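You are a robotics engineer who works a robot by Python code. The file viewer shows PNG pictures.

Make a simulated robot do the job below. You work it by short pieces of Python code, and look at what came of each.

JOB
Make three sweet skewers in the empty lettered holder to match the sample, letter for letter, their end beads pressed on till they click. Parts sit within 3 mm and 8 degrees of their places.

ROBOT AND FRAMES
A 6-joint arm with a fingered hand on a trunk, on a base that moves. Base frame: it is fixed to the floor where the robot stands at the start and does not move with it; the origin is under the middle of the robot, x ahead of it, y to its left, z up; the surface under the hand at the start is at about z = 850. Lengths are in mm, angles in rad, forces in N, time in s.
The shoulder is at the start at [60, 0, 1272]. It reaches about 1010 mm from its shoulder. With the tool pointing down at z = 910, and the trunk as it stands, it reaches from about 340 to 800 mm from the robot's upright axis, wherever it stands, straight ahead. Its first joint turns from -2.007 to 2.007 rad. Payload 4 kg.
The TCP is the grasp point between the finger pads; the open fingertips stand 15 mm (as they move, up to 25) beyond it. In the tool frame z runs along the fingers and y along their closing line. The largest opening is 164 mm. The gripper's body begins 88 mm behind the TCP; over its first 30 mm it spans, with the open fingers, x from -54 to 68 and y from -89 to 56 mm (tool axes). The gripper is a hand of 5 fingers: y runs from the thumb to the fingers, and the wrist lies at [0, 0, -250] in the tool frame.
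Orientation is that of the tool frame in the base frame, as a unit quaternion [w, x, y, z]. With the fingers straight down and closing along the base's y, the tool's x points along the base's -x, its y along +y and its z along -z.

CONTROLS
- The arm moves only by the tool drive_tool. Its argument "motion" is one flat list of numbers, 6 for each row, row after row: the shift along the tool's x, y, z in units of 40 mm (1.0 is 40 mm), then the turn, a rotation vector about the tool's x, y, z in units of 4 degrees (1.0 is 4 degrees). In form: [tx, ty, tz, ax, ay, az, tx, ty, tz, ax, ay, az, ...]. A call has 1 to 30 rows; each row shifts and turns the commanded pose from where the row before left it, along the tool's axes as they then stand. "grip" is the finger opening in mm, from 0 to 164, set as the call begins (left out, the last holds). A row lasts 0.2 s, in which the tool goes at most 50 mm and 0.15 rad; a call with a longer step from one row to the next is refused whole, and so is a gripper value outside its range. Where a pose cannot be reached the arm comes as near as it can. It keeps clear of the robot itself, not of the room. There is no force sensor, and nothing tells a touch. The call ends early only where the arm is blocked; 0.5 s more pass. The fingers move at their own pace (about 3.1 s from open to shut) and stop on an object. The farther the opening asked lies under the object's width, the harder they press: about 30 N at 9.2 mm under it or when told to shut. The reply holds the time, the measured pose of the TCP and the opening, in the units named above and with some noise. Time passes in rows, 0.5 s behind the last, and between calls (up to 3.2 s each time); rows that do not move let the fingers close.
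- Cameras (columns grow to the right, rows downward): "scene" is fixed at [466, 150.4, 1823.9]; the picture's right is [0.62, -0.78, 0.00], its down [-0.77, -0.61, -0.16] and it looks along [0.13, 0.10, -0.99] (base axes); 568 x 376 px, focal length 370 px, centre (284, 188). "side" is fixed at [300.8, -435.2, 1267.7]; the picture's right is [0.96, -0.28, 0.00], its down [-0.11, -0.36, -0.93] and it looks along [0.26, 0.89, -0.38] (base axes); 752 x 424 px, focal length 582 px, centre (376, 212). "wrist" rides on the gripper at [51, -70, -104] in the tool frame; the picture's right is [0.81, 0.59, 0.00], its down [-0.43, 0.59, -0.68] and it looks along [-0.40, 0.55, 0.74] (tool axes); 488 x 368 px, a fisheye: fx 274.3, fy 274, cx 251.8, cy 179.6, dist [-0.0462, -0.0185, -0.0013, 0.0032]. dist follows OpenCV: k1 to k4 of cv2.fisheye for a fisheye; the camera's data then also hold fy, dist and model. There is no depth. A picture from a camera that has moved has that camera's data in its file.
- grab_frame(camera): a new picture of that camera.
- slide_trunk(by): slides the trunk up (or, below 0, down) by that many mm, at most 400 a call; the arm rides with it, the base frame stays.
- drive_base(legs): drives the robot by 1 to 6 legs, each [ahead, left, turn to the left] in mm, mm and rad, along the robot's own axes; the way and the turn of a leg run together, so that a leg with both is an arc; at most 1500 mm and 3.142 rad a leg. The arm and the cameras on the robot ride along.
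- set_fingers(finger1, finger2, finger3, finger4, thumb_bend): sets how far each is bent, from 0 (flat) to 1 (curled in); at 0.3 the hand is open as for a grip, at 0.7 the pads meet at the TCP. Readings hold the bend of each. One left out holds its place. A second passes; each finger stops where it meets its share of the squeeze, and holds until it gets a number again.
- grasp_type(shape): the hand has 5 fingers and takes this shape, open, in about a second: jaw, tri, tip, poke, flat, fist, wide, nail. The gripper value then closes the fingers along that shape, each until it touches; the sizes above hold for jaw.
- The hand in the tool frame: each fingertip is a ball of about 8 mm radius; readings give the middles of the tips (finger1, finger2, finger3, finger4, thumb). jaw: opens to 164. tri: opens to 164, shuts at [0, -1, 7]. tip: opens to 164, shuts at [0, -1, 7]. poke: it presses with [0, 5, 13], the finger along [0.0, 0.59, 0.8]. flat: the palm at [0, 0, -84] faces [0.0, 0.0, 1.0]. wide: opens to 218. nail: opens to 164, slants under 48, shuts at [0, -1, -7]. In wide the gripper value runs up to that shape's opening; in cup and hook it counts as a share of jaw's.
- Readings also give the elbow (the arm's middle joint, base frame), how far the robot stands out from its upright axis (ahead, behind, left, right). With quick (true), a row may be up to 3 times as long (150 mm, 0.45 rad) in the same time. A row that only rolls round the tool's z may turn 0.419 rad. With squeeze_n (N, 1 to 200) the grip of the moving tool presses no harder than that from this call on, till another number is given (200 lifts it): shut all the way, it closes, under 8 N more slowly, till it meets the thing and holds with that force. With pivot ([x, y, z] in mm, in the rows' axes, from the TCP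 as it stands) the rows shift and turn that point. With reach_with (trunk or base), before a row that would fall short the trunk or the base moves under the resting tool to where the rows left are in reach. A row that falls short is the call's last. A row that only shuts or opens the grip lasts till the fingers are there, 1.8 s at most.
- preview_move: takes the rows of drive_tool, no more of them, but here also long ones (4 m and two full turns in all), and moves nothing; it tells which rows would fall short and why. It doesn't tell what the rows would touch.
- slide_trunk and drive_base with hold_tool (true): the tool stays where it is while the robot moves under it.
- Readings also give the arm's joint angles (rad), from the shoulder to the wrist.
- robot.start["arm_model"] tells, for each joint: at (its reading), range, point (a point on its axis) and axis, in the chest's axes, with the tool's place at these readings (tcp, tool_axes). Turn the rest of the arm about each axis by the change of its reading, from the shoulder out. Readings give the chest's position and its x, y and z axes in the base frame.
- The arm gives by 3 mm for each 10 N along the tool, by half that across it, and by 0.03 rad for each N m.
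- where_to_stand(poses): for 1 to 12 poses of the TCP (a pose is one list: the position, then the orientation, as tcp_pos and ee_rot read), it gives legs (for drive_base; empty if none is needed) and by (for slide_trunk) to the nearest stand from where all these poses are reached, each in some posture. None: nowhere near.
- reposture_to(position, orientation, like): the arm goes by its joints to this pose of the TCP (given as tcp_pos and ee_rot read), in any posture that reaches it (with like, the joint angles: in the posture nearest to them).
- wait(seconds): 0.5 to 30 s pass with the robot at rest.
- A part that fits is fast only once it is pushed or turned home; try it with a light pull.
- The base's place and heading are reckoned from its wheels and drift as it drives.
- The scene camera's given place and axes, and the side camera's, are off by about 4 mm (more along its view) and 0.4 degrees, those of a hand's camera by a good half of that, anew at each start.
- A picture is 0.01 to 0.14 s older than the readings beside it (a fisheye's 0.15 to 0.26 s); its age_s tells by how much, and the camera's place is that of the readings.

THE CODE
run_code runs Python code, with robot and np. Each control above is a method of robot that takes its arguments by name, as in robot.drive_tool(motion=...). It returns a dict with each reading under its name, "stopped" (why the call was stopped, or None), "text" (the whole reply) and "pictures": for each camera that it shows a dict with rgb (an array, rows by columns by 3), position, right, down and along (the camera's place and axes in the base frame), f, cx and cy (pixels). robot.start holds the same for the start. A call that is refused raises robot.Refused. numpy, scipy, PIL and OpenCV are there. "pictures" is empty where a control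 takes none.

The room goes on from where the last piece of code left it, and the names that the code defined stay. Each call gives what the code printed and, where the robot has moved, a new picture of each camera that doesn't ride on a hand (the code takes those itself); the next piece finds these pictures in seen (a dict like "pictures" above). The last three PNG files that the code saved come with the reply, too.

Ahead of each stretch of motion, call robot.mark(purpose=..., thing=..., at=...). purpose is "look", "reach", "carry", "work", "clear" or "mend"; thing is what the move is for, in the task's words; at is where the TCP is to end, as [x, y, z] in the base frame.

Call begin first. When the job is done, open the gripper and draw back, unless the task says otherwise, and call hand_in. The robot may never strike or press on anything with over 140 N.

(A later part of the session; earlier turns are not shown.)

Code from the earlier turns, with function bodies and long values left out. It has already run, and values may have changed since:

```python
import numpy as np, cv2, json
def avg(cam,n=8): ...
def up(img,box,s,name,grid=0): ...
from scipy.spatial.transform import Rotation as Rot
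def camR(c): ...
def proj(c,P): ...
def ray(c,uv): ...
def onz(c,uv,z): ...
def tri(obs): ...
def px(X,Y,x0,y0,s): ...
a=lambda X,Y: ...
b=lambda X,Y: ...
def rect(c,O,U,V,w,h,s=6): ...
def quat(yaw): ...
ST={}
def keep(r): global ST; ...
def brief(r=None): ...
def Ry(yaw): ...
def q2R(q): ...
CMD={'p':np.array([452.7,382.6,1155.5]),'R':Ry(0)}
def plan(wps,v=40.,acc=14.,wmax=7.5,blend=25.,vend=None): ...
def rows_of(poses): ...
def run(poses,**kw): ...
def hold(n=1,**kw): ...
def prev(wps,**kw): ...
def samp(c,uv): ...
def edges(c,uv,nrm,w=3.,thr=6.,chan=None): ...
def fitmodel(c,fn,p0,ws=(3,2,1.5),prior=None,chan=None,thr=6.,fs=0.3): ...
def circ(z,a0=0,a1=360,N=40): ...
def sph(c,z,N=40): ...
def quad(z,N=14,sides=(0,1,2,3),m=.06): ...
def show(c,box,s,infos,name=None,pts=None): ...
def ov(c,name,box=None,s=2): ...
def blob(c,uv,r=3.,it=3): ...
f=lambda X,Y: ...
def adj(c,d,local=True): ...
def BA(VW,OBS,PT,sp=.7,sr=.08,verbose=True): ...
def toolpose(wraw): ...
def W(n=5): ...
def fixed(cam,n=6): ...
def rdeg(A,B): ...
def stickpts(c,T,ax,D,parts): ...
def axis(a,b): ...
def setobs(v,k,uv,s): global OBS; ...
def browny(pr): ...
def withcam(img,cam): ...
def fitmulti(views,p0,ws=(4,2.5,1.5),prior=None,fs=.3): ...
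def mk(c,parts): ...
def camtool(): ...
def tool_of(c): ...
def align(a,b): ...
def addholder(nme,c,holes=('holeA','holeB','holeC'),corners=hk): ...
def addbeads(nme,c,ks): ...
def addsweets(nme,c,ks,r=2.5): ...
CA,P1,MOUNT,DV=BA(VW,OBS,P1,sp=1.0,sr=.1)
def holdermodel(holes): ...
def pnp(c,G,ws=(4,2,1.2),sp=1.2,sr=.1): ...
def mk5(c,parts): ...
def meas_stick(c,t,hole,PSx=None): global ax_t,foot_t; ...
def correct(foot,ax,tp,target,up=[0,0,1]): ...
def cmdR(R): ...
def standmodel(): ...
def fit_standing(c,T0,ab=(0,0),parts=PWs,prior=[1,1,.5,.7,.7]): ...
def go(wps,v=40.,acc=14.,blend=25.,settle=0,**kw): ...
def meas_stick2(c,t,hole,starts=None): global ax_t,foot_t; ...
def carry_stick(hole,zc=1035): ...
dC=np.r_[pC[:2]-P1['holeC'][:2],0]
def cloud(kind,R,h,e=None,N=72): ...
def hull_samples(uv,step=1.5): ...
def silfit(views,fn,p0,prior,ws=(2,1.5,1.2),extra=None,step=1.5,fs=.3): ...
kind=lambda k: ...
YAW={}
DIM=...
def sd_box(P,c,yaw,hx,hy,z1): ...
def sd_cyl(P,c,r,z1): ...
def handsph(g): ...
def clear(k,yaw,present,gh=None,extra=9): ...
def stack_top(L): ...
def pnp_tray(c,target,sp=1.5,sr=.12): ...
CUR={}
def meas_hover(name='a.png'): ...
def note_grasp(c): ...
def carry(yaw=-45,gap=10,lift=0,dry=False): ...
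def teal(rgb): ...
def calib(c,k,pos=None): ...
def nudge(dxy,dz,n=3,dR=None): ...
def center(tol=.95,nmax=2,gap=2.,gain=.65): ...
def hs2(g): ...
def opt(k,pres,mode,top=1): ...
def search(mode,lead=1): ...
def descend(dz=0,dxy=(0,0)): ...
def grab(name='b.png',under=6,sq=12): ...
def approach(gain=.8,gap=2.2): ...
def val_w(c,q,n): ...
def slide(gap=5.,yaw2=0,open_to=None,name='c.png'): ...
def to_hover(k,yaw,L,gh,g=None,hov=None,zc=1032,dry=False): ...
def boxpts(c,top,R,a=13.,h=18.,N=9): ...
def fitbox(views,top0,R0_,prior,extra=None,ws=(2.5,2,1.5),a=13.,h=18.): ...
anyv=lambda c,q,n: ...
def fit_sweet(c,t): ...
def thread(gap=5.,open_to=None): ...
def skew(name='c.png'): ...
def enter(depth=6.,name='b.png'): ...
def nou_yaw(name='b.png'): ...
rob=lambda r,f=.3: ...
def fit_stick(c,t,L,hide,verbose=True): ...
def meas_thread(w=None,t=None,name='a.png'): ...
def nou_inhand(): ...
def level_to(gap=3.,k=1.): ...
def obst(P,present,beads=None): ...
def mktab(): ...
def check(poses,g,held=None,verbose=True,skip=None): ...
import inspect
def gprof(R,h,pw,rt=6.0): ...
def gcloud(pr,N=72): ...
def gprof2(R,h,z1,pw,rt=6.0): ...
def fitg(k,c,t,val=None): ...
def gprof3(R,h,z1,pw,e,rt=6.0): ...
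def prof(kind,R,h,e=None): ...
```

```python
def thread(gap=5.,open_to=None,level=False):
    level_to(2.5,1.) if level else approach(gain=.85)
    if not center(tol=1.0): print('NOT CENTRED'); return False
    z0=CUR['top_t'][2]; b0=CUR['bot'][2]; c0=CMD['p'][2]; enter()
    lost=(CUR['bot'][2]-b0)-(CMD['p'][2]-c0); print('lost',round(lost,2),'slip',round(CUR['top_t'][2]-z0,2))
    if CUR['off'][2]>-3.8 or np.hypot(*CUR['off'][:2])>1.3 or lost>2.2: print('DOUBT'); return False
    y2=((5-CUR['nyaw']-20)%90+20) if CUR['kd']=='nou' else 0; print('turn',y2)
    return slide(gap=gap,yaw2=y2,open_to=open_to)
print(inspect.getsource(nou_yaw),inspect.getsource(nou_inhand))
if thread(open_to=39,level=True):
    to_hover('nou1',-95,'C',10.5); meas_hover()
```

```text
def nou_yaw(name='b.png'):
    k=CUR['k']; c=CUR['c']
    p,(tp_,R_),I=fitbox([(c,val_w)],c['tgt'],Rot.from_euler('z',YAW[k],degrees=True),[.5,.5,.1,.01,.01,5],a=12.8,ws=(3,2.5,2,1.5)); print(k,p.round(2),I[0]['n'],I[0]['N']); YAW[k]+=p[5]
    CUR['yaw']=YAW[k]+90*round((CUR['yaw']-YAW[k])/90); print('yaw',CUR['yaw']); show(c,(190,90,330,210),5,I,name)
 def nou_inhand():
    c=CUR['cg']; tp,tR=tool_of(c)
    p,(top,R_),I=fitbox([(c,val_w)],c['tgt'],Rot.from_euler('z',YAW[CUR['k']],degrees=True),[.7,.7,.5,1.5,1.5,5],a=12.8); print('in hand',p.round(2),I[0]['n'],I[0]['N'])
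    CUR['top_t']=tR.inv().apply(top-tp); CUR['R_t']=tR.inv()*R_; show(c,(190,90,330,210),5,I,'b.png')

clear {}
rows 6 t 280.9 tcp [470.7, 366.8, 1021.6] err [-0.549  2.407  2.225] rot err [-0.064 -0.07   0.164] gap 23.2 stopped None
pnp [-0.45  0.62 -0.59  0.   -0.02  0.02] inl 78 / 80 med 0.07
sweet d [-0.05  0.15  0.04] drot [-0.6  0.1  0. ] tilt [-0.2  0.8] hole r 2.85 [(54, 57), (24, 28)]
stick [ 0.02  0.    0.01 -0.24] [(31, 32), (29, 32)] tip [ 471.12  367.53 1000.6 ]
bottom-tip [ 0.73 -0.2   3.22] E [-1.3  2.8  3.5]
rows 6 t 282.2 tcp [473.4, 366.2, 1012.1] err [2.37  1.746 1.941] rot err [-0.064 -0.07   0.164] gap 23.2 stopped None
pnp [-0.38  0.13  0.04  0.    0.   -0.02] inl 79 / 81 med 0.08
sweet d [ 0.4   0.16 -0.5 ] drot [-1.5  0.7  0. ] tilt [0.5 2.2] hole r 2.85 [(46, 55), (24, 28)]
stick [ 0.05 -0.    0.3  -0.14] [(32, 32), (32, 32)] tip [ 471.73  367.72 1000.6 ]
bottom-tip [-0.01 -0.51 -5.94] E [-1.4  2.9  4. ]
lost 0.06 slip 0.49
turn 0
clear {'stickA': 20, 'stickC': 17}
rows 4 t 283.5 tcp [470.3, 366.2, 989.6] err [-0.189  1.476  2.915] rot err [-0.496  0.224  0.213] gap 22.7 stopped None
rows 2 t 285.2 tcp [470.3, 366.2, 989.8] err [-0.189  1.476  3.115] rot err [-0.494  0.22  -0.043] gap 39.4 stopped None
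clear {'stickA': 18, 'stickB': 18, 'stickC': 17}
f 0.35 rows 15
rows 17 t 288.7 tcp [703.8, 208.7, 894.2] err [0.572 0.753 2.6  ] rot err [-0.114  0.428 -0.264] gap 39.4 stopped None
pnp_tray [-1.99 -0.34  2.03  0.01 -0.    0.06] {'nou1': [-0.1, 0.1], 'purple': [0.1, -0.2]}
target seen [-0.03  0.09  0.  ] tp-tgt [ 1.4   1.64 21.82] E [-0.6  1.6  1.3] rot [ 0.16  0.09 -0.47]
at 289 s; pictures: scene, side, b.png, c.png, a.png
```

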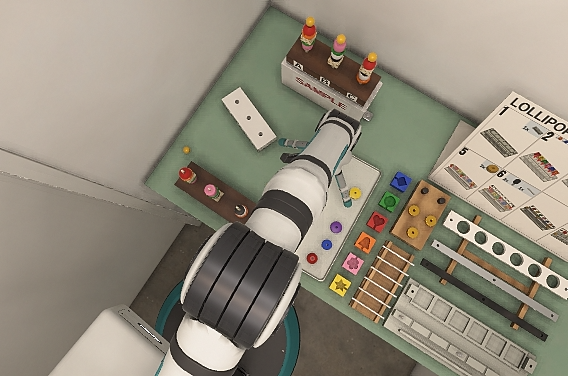

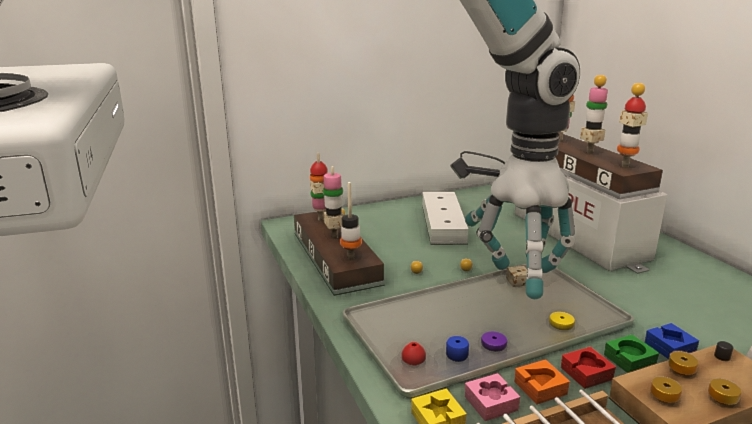

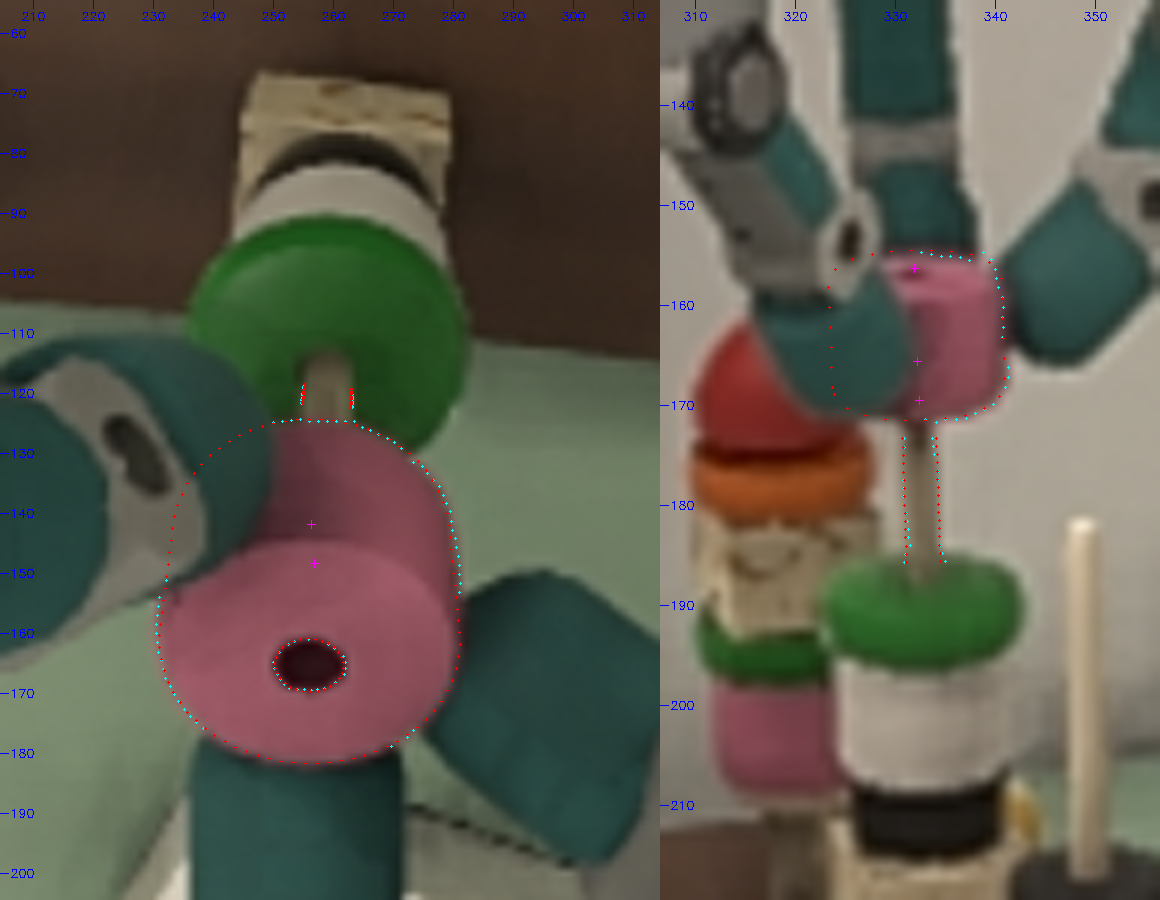

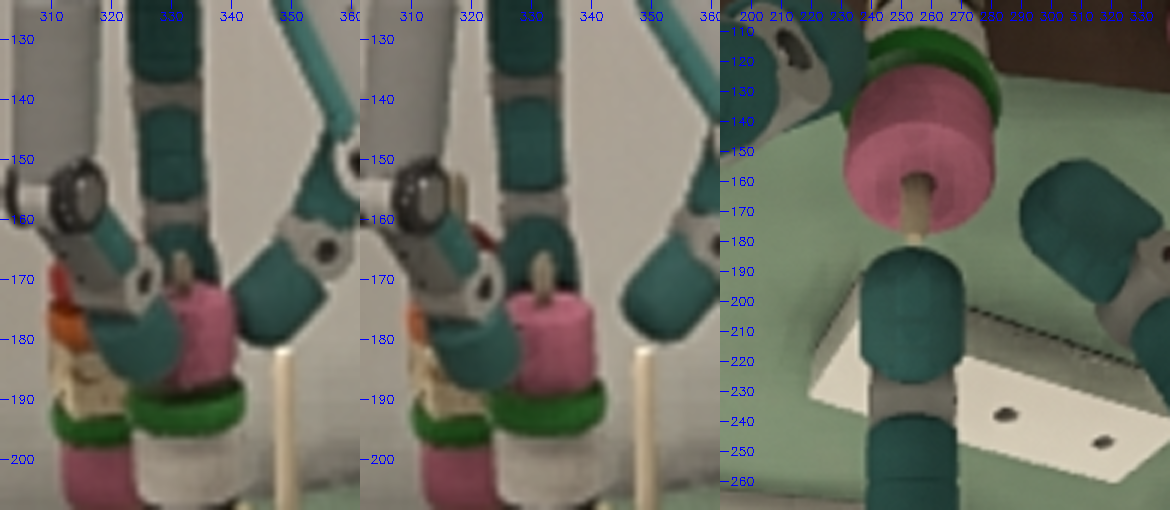

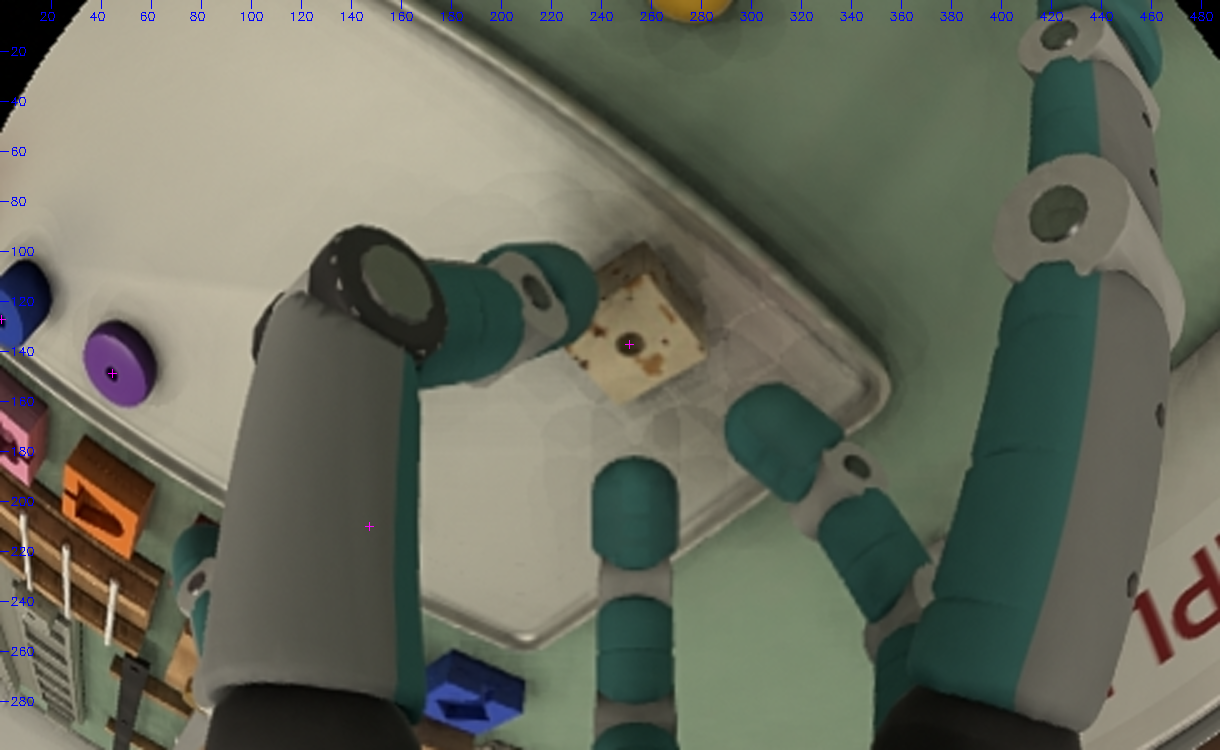

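```python
c=CUR['c']; k='nou1'
p,(tp_,R_),I=fitbox([(c,val_w)],c['tgt'],Rot.from_euler('z',YAW[k],degrees=True),[3,3,3,.01,.01,5],a=12.8,ws=(3,2.5,2,1.5)); print(p.round(2),tp_.round(2),I[0]['n'],I[0]['N'])
nou_yaw(); print(CUR['gc'],CUR['tgt'])
```

```text
[ 0.31  0.14 -0.21  0.    0.   -0.98] [701.52 208.09 871.51] 39 40
nou1 [ 0.2   0.21 -0.01  0.    0.   -0.98] 38 40
yaw -96.01610261240587
[-1.   0.1  0. ] [701.238 207.865 871.1  ]
at 289 s; pictures: b.png
```

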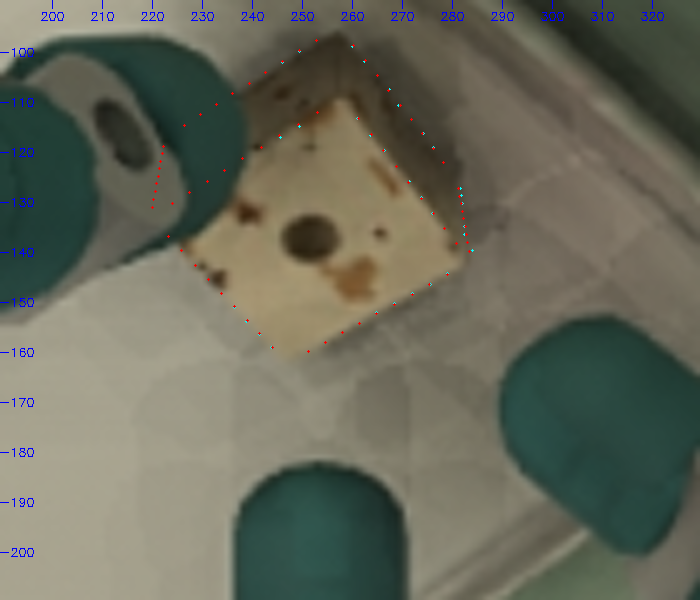

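```python
descend(dz=0); hold(1)
def nou_check():
    w=W(); c=pnp_tray(w,CUR['k']); tp,tR=tool_of(c)
    p,(top,R_),I=fitbox([(c,val_w)],c['tgt'],Rot.from_euler('z',YAW[CUR['k']],degrees=True),[3,3,3,.01,.01,3],a=12.8,ws=(2.5,2,1.5))
    print('fit',p.round(2),I[0]['n'],I[0]['N'],'in tool',tR.inv().apply(top-tp).round(2),tR.inv().apply(c['tgt']-tp).round(2),'yaw diff',rdeg(tR,Ry(CUR['yaw'])).round(1)); show(c,(190,90,330,210),5,I,'b.png'); return c,tp,tR,top
c,tp,tR,top=nou_check()
```

```text
rows 4 t 289.9 tcp [702.6, 208.0, 873.0] err [0.798 0.596 3.223] rot err [-0.445  0.382 -0.207] gap 39.4 stopped None
rows 1 t 290.2 tcp [702.5, 208.0, 873.0] err [0.698 0.596 3.223] rot err [-0.445  0.382 -0.207] gap 39.4 stopped None
pnp_tray [-0.36 -0.49  2.6   0.01  0.02  0.03] {'nou1': [-0.1, 0.0], 'purple': [0.1, -0.1]}
fit [ 0.5  -0.2  -0.46 -0.   -0.   -0.49] 39 45 in tool [-1.16  0.14  0.1 ] [-1.02 -0.37 -0.36] yaw diff [-0.3 -0.1  0. ]
at 290 s; pictures: scene, side, b.png
```

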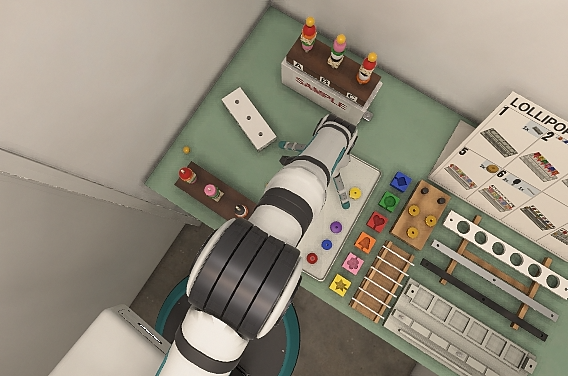

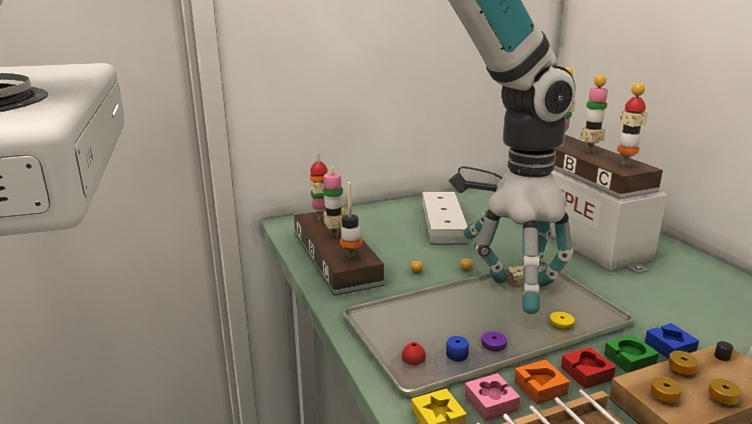

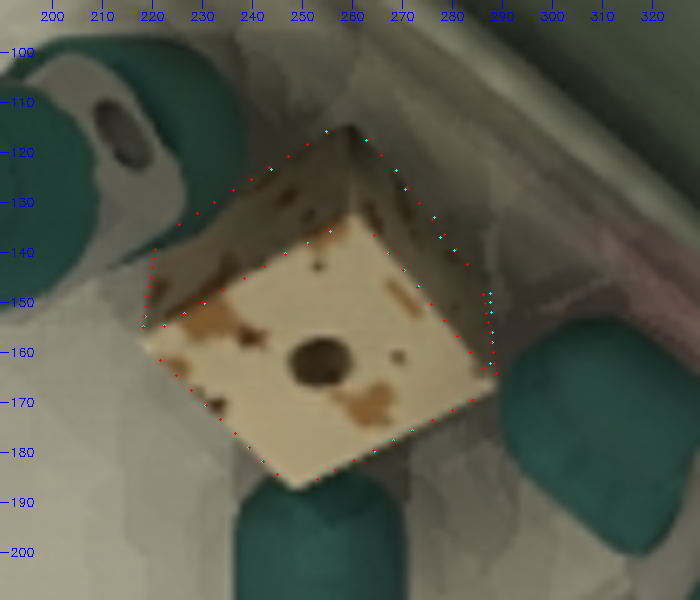

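```python
grab(under=8); nou_inhand(); print(CUR['top_t'])
```

```text
rows 3 t 291.7 tcp [702.5, 208.0, 873.0] err [0.698 0.596 3.223] rot err [-0.445  0.382 -0.207] gap 26.0 stopped None
[[101.2, -33.4, -0.3], [9.1, 14.8, 4.9], [-11.2, 16.5, 5.8], [-102.2, -33.2, -2.3], [0.1, -20.0, 6.2]]
pnp_tray [-0.73 -0.27  2.99  0.01  0.01  0.09] {'nou1': [-0.1, 0.1], 'purple': [0.1, -0.2]}
in hand [-0.44 -0.53 -0.48]
ball centre over tray 10.6 moved [-0.   0.1  0. ]
in hand [ 0.12  0.29  0.25 -0.19 -0.92  1.66] 31 34
[-0.141 -0.442 -0.732]
at 292 s; pictures: scene, side, b.png
```

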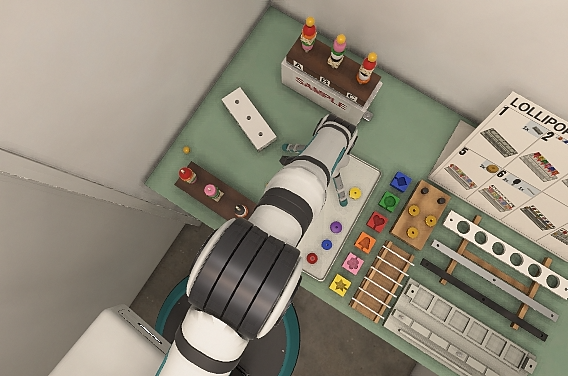

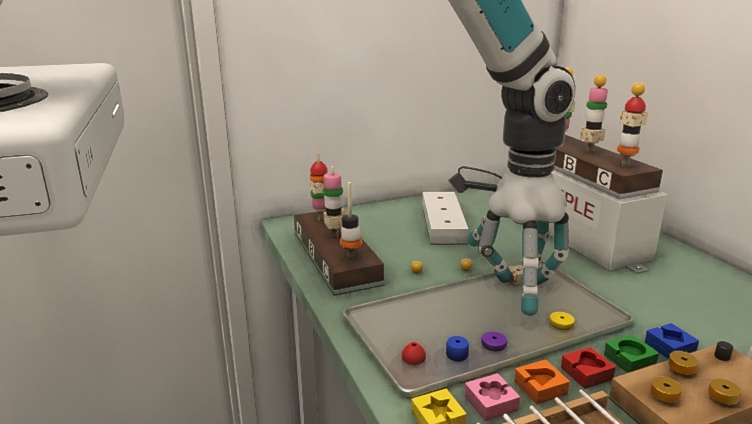

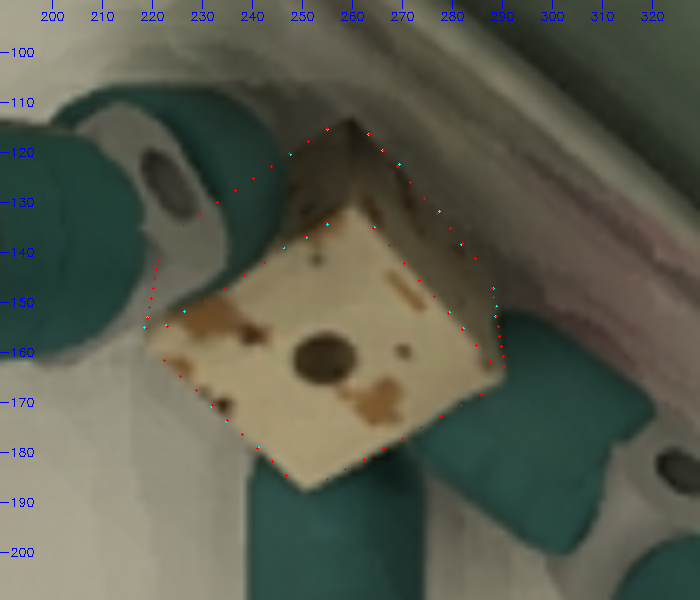

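```python
if carry(gap=9,lift=34): meas_thread(name='c.png'); print(ST['fingertips'])
```

```text
clear {'stickC': 22, 'stand': 20}
f 0.65 rows 14
rows 16 t 295.1 tcp [481.2, 289.9, 1028.1] err [ 1.1   -1.72   3.241] rot err [ 0.065  0.188 -0.289] gap 26.5 stopped None
pnp [-0.71 -1.24 -0.12  0.01  0.   -0.05] inl 60 / 60 med 0.08
nougat d [-0.5  -0.34  0.28] drot [-1.3 -0.2 -2.4] tilt [-0.2  1. ] yaw 43.8 [(25, 32), (24, 29)]
stick [-0.   -0.08  0.03 -0.14] [(23, 32), (32, 32)] tip [ 477.7   291.88 1000.6 ]
bottom-tip [ 1.52 -1.36 10.01] E [-0.3 -0.   2.7]
[[89.9, -29.4, 5.6], [10.5, 14.4, 6.1], [-12.8, 15.4, 6.4], [-88.7, -29.2, 5.2], [0.1, -21.5, 6.2]]
at 295 s; pictures: scene, side, c.png
```

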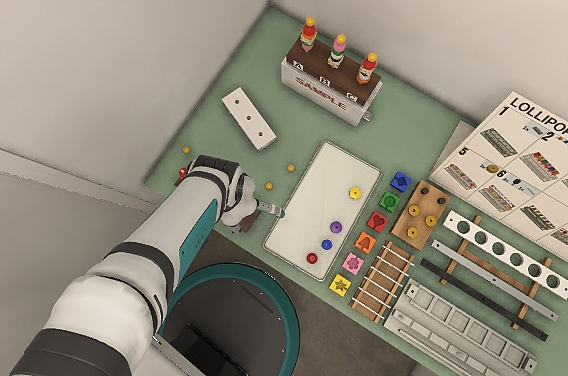

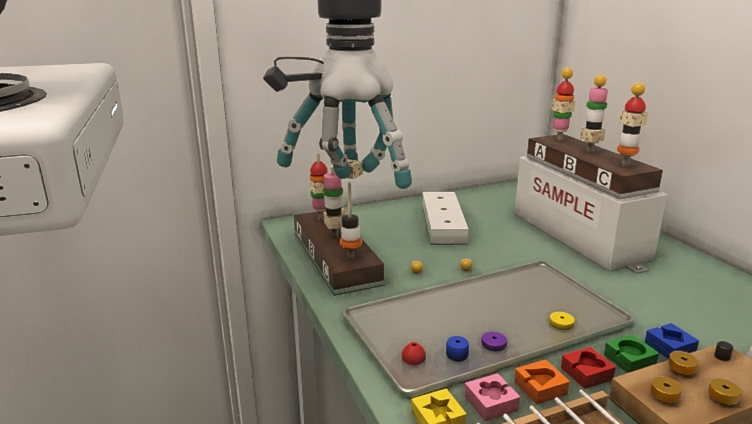

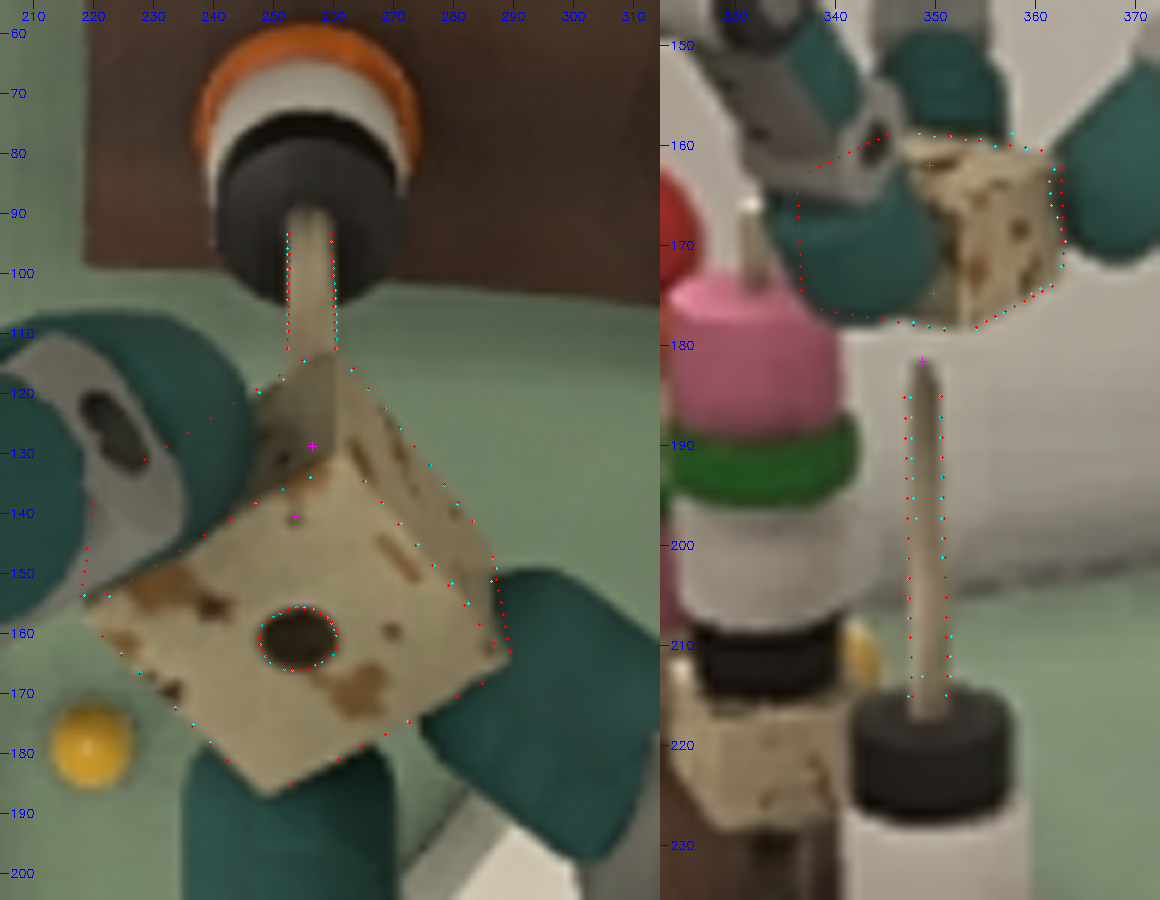

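```python
if thread(gap=4,open_to=39):
    to_hover('red2',34,'C',8.3); meas_hover()
```

```text
rows 4 t 296.3 tcp [480.3, 294.1, 1018.6] err [1.489 1.323 1.548] rot err [ 0.065  0.188 -0.289] gap 26.6 stopped None
pnp [-0.82 -1.41 -0.37  0.01 -0.02  0.02] inl 60 / 62 med 0.08
nougat d [-0.02 -0.1   0.1 ] drot [-0.8  0.1 -0.4] tilt [-0.1  1.8] yaw 43.4 [(25, 32), (20, 26)]
stick [-0.    0.06  0.07 -0.28] [(25, 32), (28, 32)] tip [ 477.77  291.75 1000.6 ]
bottom-tip [-0.2   1.34  1.45] E [-0.6  1.7  1.9]
rows 3 t 297.0 tcp [479.6, 293.1, 1018.1] err [0.657 1.191 1.048] rot err [ 0.065  0.188 -0.289] gap 26.8 stopped None
pnp [-1.9  -1.28  0.31  0.01 -0.01 -0.  ] inl 60 / 61 med 0.1
nougat d [ 0.28  0.02 -0.03] drot [-0.4  0.1 -0.9] tilt [-0.1  2.1] yaw 42.4 [(23, 32), (20, 28)]
stick [ 0.01 -0.02  0.05 -0.31] [(23, 32), (30, 32)] tip [ 477.75  291.61 1000.6 ]
bottom-tip [0.13 0.29 1.56] E [-0.6  1.5  2. ]
rows 6 t 298.3 tcp [480.0, 294.3, 1012.0] err [1.096 2.478 2.504] rot err [ 0.065  0.188 -0.289] gap 26.7 stopped None
pnp [-0.7  -0.83 -0.36  0.02  0.01 -0.04] inl 58 / 61 med 0.09
nougat d [ 0.26  0.13 -0.31] drot [0.6 0.2 0.2] tilt [0.2 1.6] yaw 42.8 [(22, 29), (20, 28)]
stick [0.02 0.03 0.12 0.03] [(24, 32), (32, 32)] tip [ 477.91  292.34 1000.6 ]
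bottom-tip [ 0.01  0.69 -5.96] E [-0.7  2.4  2.4]
lost 0.04 slip 0.31
turn 52.24209366222071
clear {'stickB': 17}
rows 10 t 300.7 tcp [479.5, 291.3, 968.1] err [1.637 0.69  1.023] rot err [-0.378  0.203  0.12 ] gap 26.7 stopped None
rows 2 t 302.3 tcp [479.5, 291.1, 968.3] err [1.637 0.49  1.223] rot err [-0.378  0.203  0.006] gap 41.5 stopped None
clear {'stickB': 22, 'stickC': 21}
f 0.35 rows 13
rows 15 t 305.4 tcp [498.4, 83.2, 894.2] err [ 1.016 -0.124  2.6  ] rot err [-0.384  0.175 -0.396] gap 36.1 stopped None
pnp_tray [ 0.88 -2.66  0.63  0.02  0.03  0.01] {'yellow': [0.1, -0.0], 'red2': [0.0, -0.0]}
target seen [0.   0.02 0.  ] tp-tgt [ 0.6  -1.99 25.08] E [ 1.1 -2.3  2.4] rot [-0.17 -0.07 -0.55]
at 305 s; pictures: scene, side, b.png, c.png, a.png
```

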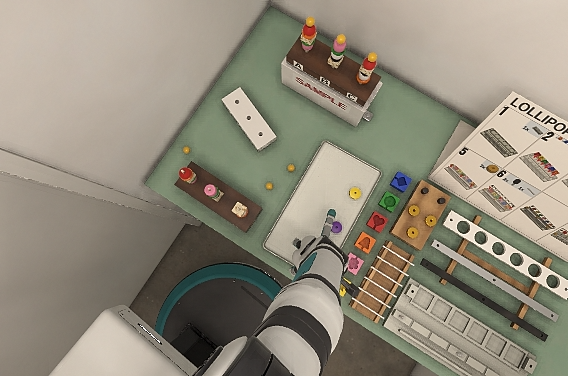

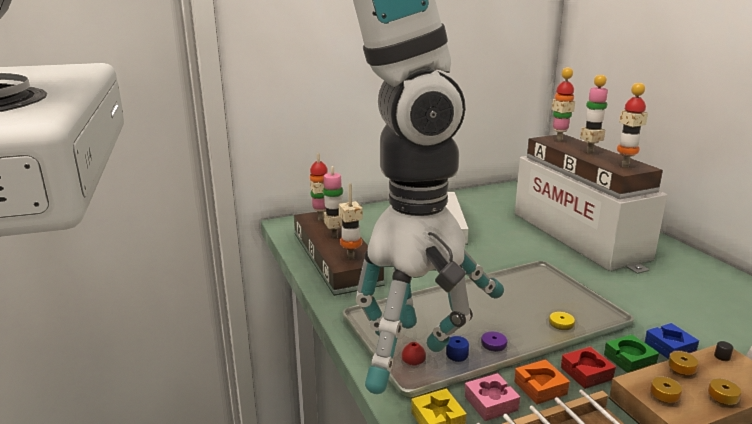

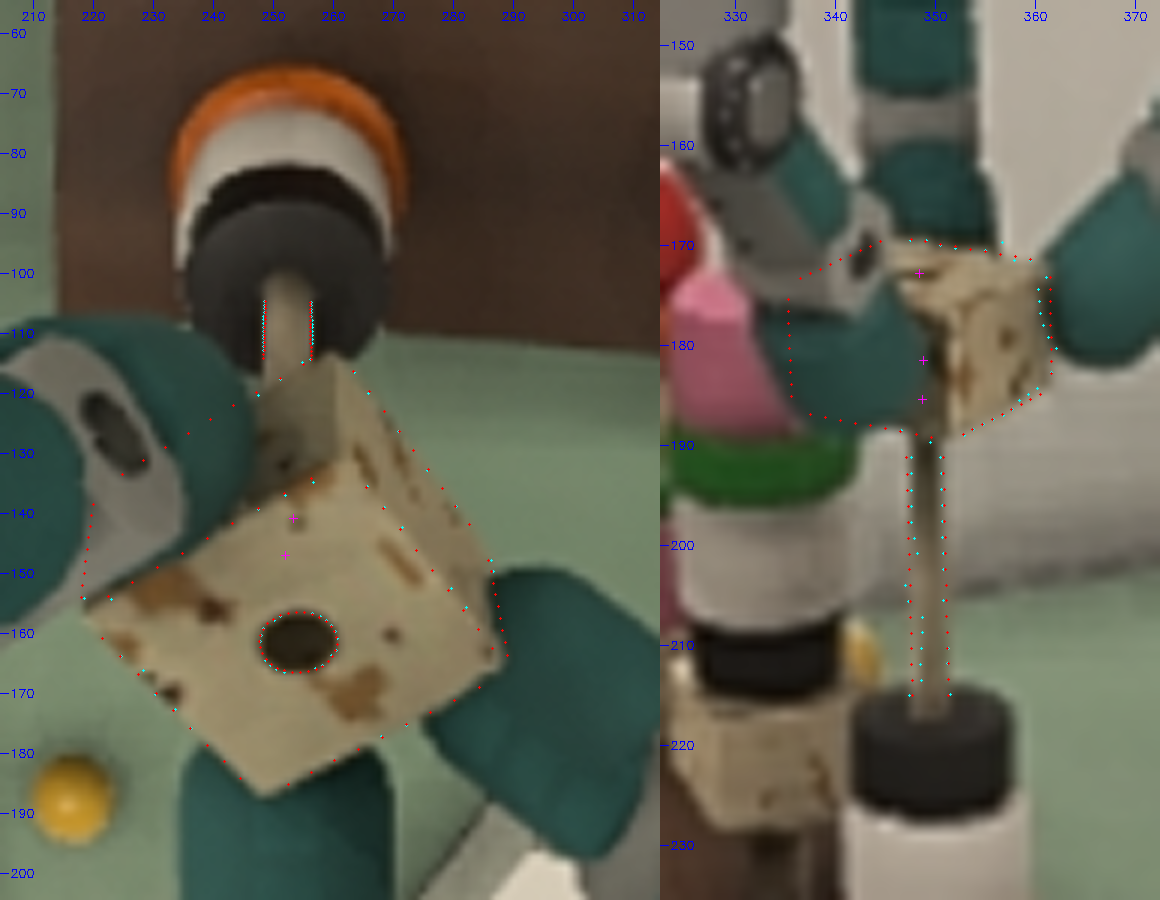

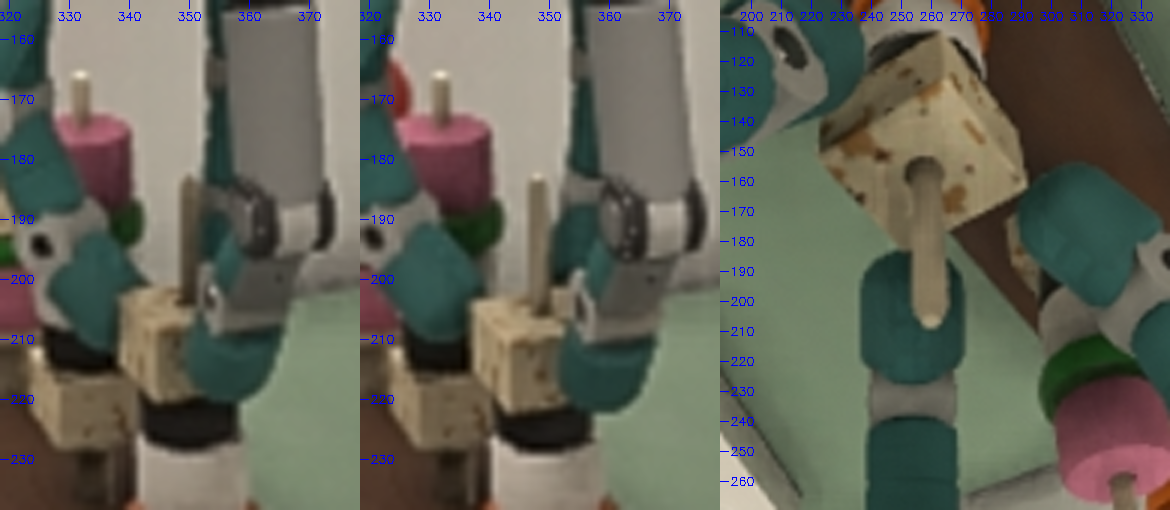

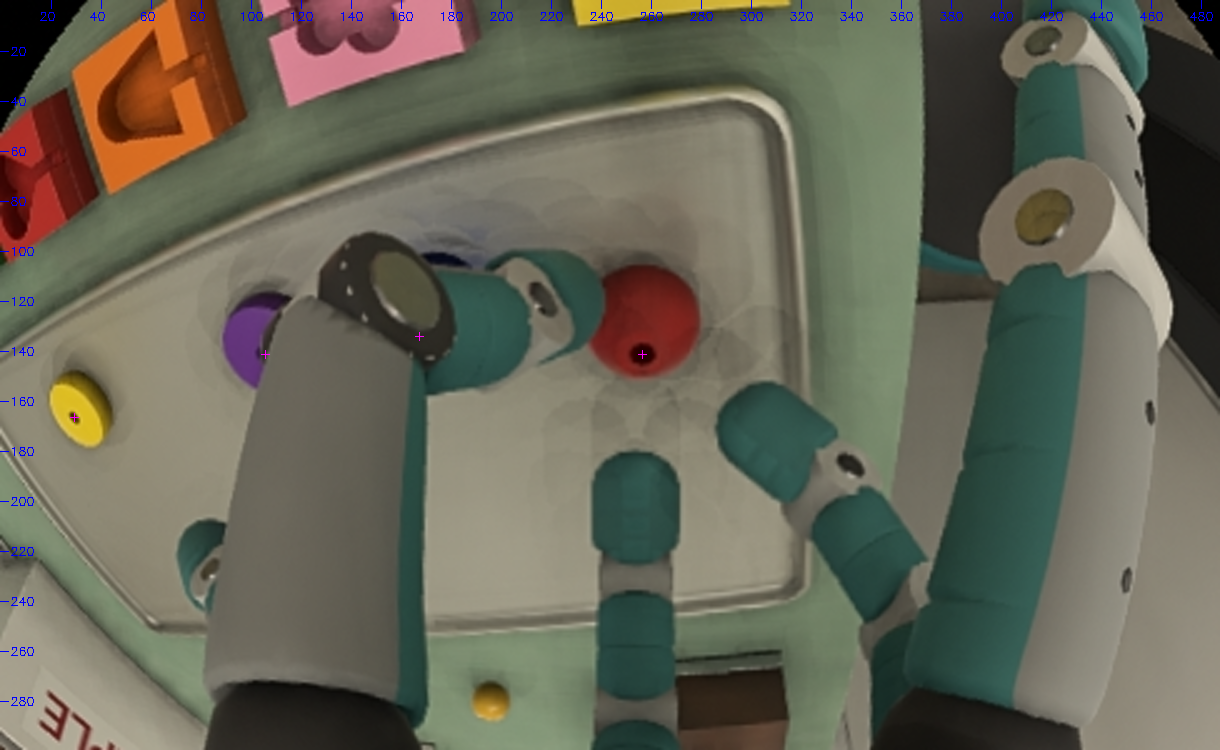

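```python
c=CUR['c']; cl=cloud('red',*DIM['red']); uh=proj(c,c['tgt'])
p,I=silfit([(c,val_w)],lambda p:cl+p,c['tgt'],[3,3,3],ws=(2.5,1.5),extra=lambda p:3*(proj(c,p)-uh)); d=p-c['tgt']; print(d.round(2),I[0]['n'],I[0]['N'])
if np.linalg.norm(d)<2.5:
    descend(dz=.5*d[2],dxy=.5*d[:2]); grab(under=4.5)
```

```text
[-0.02  0.99 -1.79] 66 67
rows 4 t 306.7 tcp [496.6, 84.0, 869.6] err [-0.801  0.883  3.976] rot err [-0.309  0.054 -0.11 ] gap 36.2 stopped None
rows 3 t 308.4 tcp [498.0, 84.3, 868.8] err [0.599 1.183 3.176] rot err [-0.452  0.13  -0.11 ] gap 27.8 stopped None
[[96.2, -31.1, 2.4], [10.8, 16.7, 6.4], [-11.0, 14.9, 5.0], [-96.3, -30.9, 1.0], [-0.2, -18.7, 4.7]]
pnp_tray [-0.84 -3.    0.94  0.01  0.01 -0.17] {'yellow': [0.1, 0.1], 'purple': [-0.0, 0.3], 'red2': [-0.0, -0.4]}
in hand [-0.98  1.94 -7.15]
ball centre over tray 6.0 moved [-0.   0.3  0. ]
at 308 s; pictures: scene, side, b.png
```

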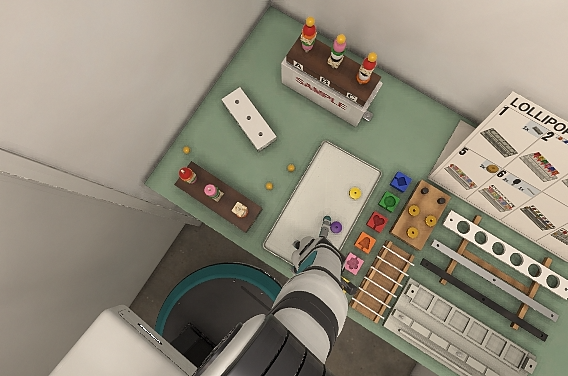

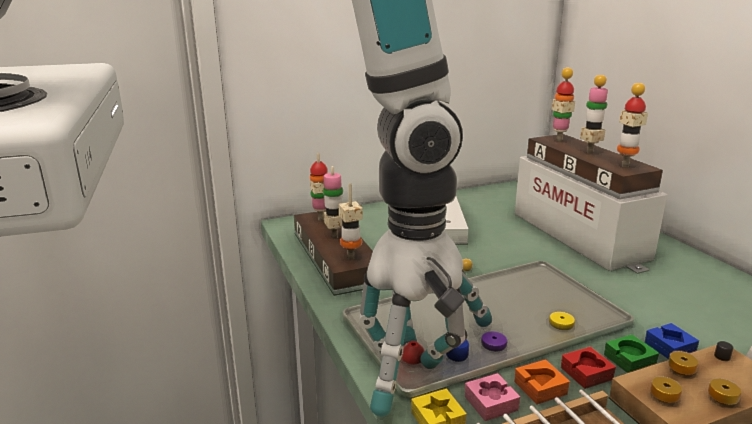

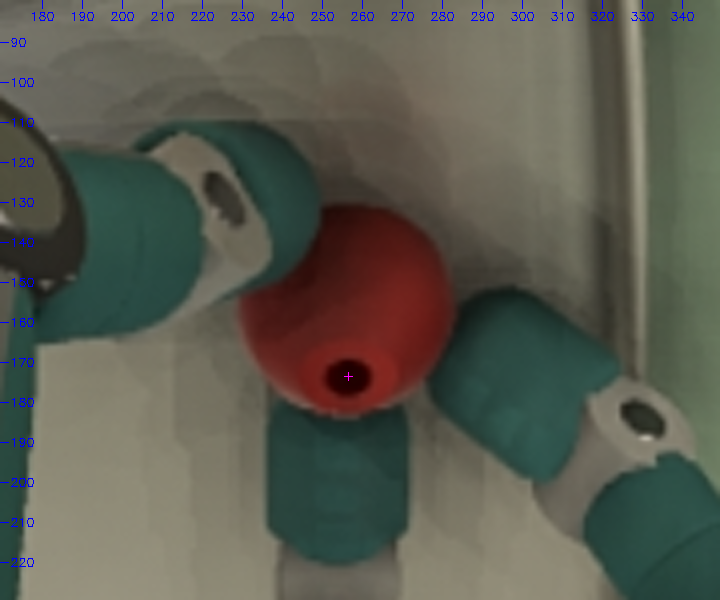

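```python
if carry(gap=12,lift=34): meas_thread(name='c.png')
```

```text
clear {'stickC': 17}
f 0.65 rows 17
rows 19 t 312.6 tcp [480.2, 291.5, 1026.4] err [2.363 0.389 2.844] rot err [-0.255 -0.073  0.328] gap 27.5 stopped None
pnp [-1.95 -0.92  0.17 -0.   -0.02 -0.11] inl 58 / 59 med 0.09
sweet d [ 0.07  0.1  -0.37] drot [-0.6 -0.8 -0. ] tilt [-1.   0.7] hole r 2.77 [(56, 60), (29, 31)]
stick [ 0.06 -0.15  0.51 -0.95] [(32, 32), (17, 32)] tip [ 478.73  290.19 1000.58]
bottom-tip [-0.25  2.56 12.34] E [-1.8  1.   2.7]
at 313 s; pictures: scene, side, c.png
```

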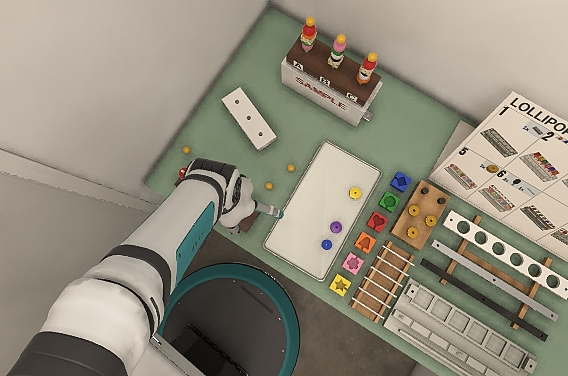

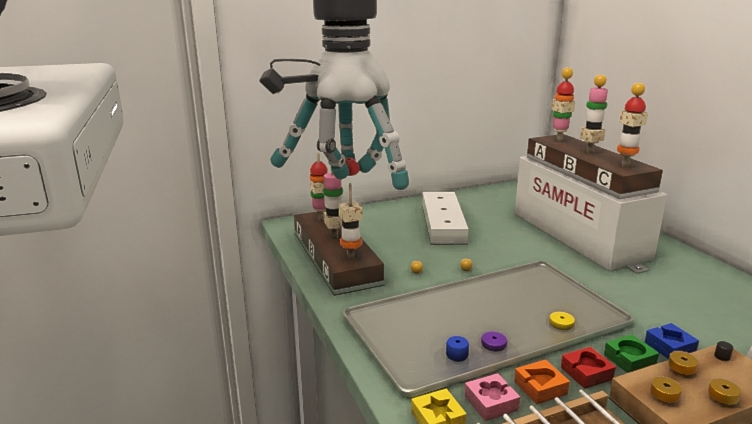

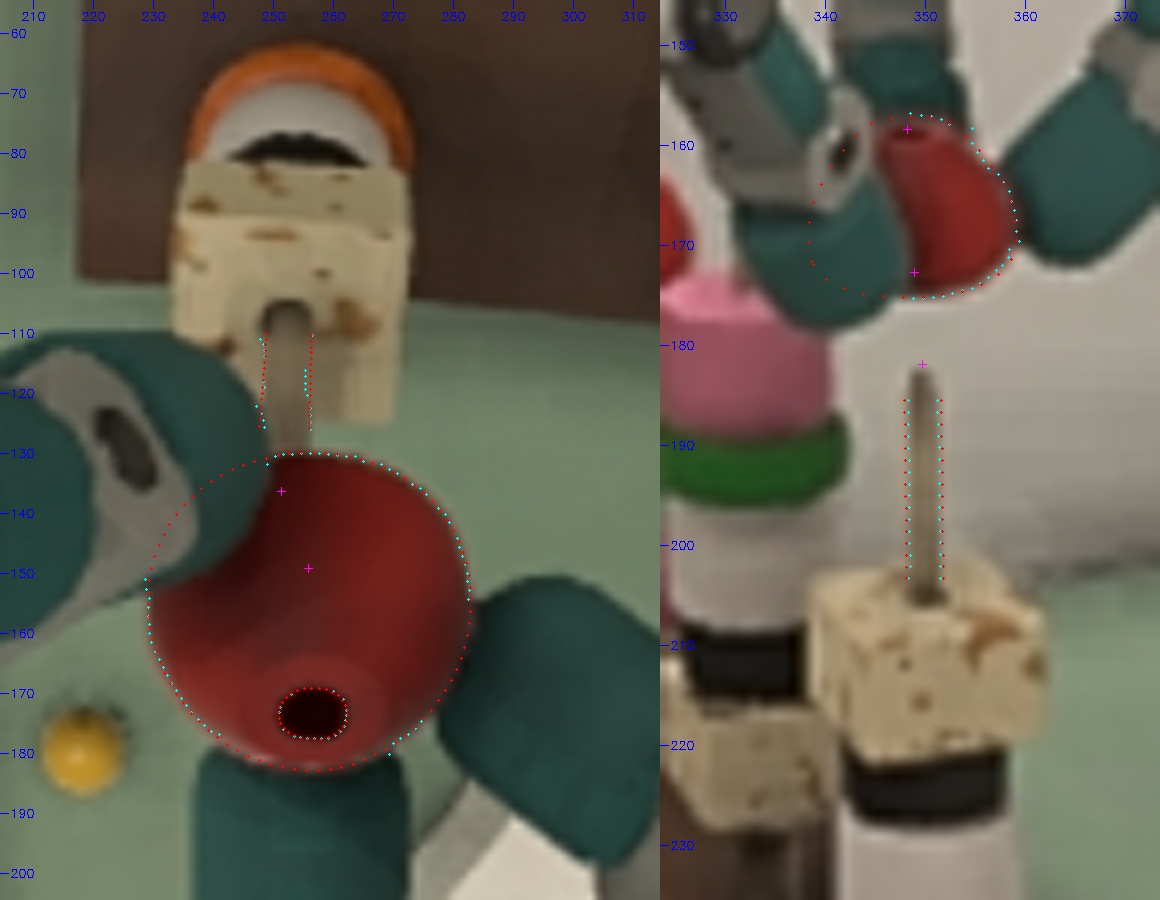

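```python
c=CUR['c']; w=W(16); c2=dict(c); c2['rgb']=w['rgb']
H=P1['holeC']+dC
def axpts(lx,ly,zs,dx=0,dy=0): 
    ax=axis(lx,ly); return np.array([H+[dx,dy,0]+ax*(z-H[2]) for z in zs])
zs=[966.4,972,978,984]
for l in ((.51,-.95,.06,-.15),(.4,-.5,0,0),(.3,-.15,0,0)): print(l,proj(c,axpts(l[0],l[1],zs,l[2],l[3])).round(2).tolist())
g=w['rgb'].astype(float)
for r0 in (108,113,118,123): print(r0,g[r0:r0+5,243:263].mean((0,2)).round(0).astype(int).tolist())
im=np.clip((g-np.array([85,75,50]))*2.6,0,255).astype(np.uint8); c2['rgb']=im
show(c2,(228,78,278,138),16,[],'a.png',pts=proj(c,np.vstack([axpts(.51,-.95,zs,.06,-.15)])));
```

```text
(0.51, -0.95, 0.06, -0.15) [[252.8, 108.39], [252.6, 112.34], [252.38, 116.81], [252.14, 121.55]]
(0.4, -0.5, 0, 0) [[253.99, 108.29], [253.9, 112.22], [253.79, 116.69], [253.67, 121.43]]
(0.3, -0.15, 0, 0) [[254.75, 108.21], [254.73, 112.14], [254.7, 116.6], [254.67, 121.33]]
108 [103, 114, 120, 122, 111, 90, 69, 78, 84, 85, 83, 79, 74, 74, 85, 87, 87, 83, 79, 74]
113 [80, 104, 116, 118, 118, 116, 103, 99, 99, 100, 98, 95, 95, 97, 97, 97, 97, 97, 97, 102]
118 [53, 53, 58, 75, 98, 113, 95, 92, 93, 94, 93, 90, 91, 97, 100, 100, 100, 101, 102, 114]
123 [53, 53, 52, 50, 51, 59, 78, 84, 83, 79, 81, 81, 84, 92, 111, 113, 112, 111, 113, 117]
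at 313 s; pictures: a.png
```

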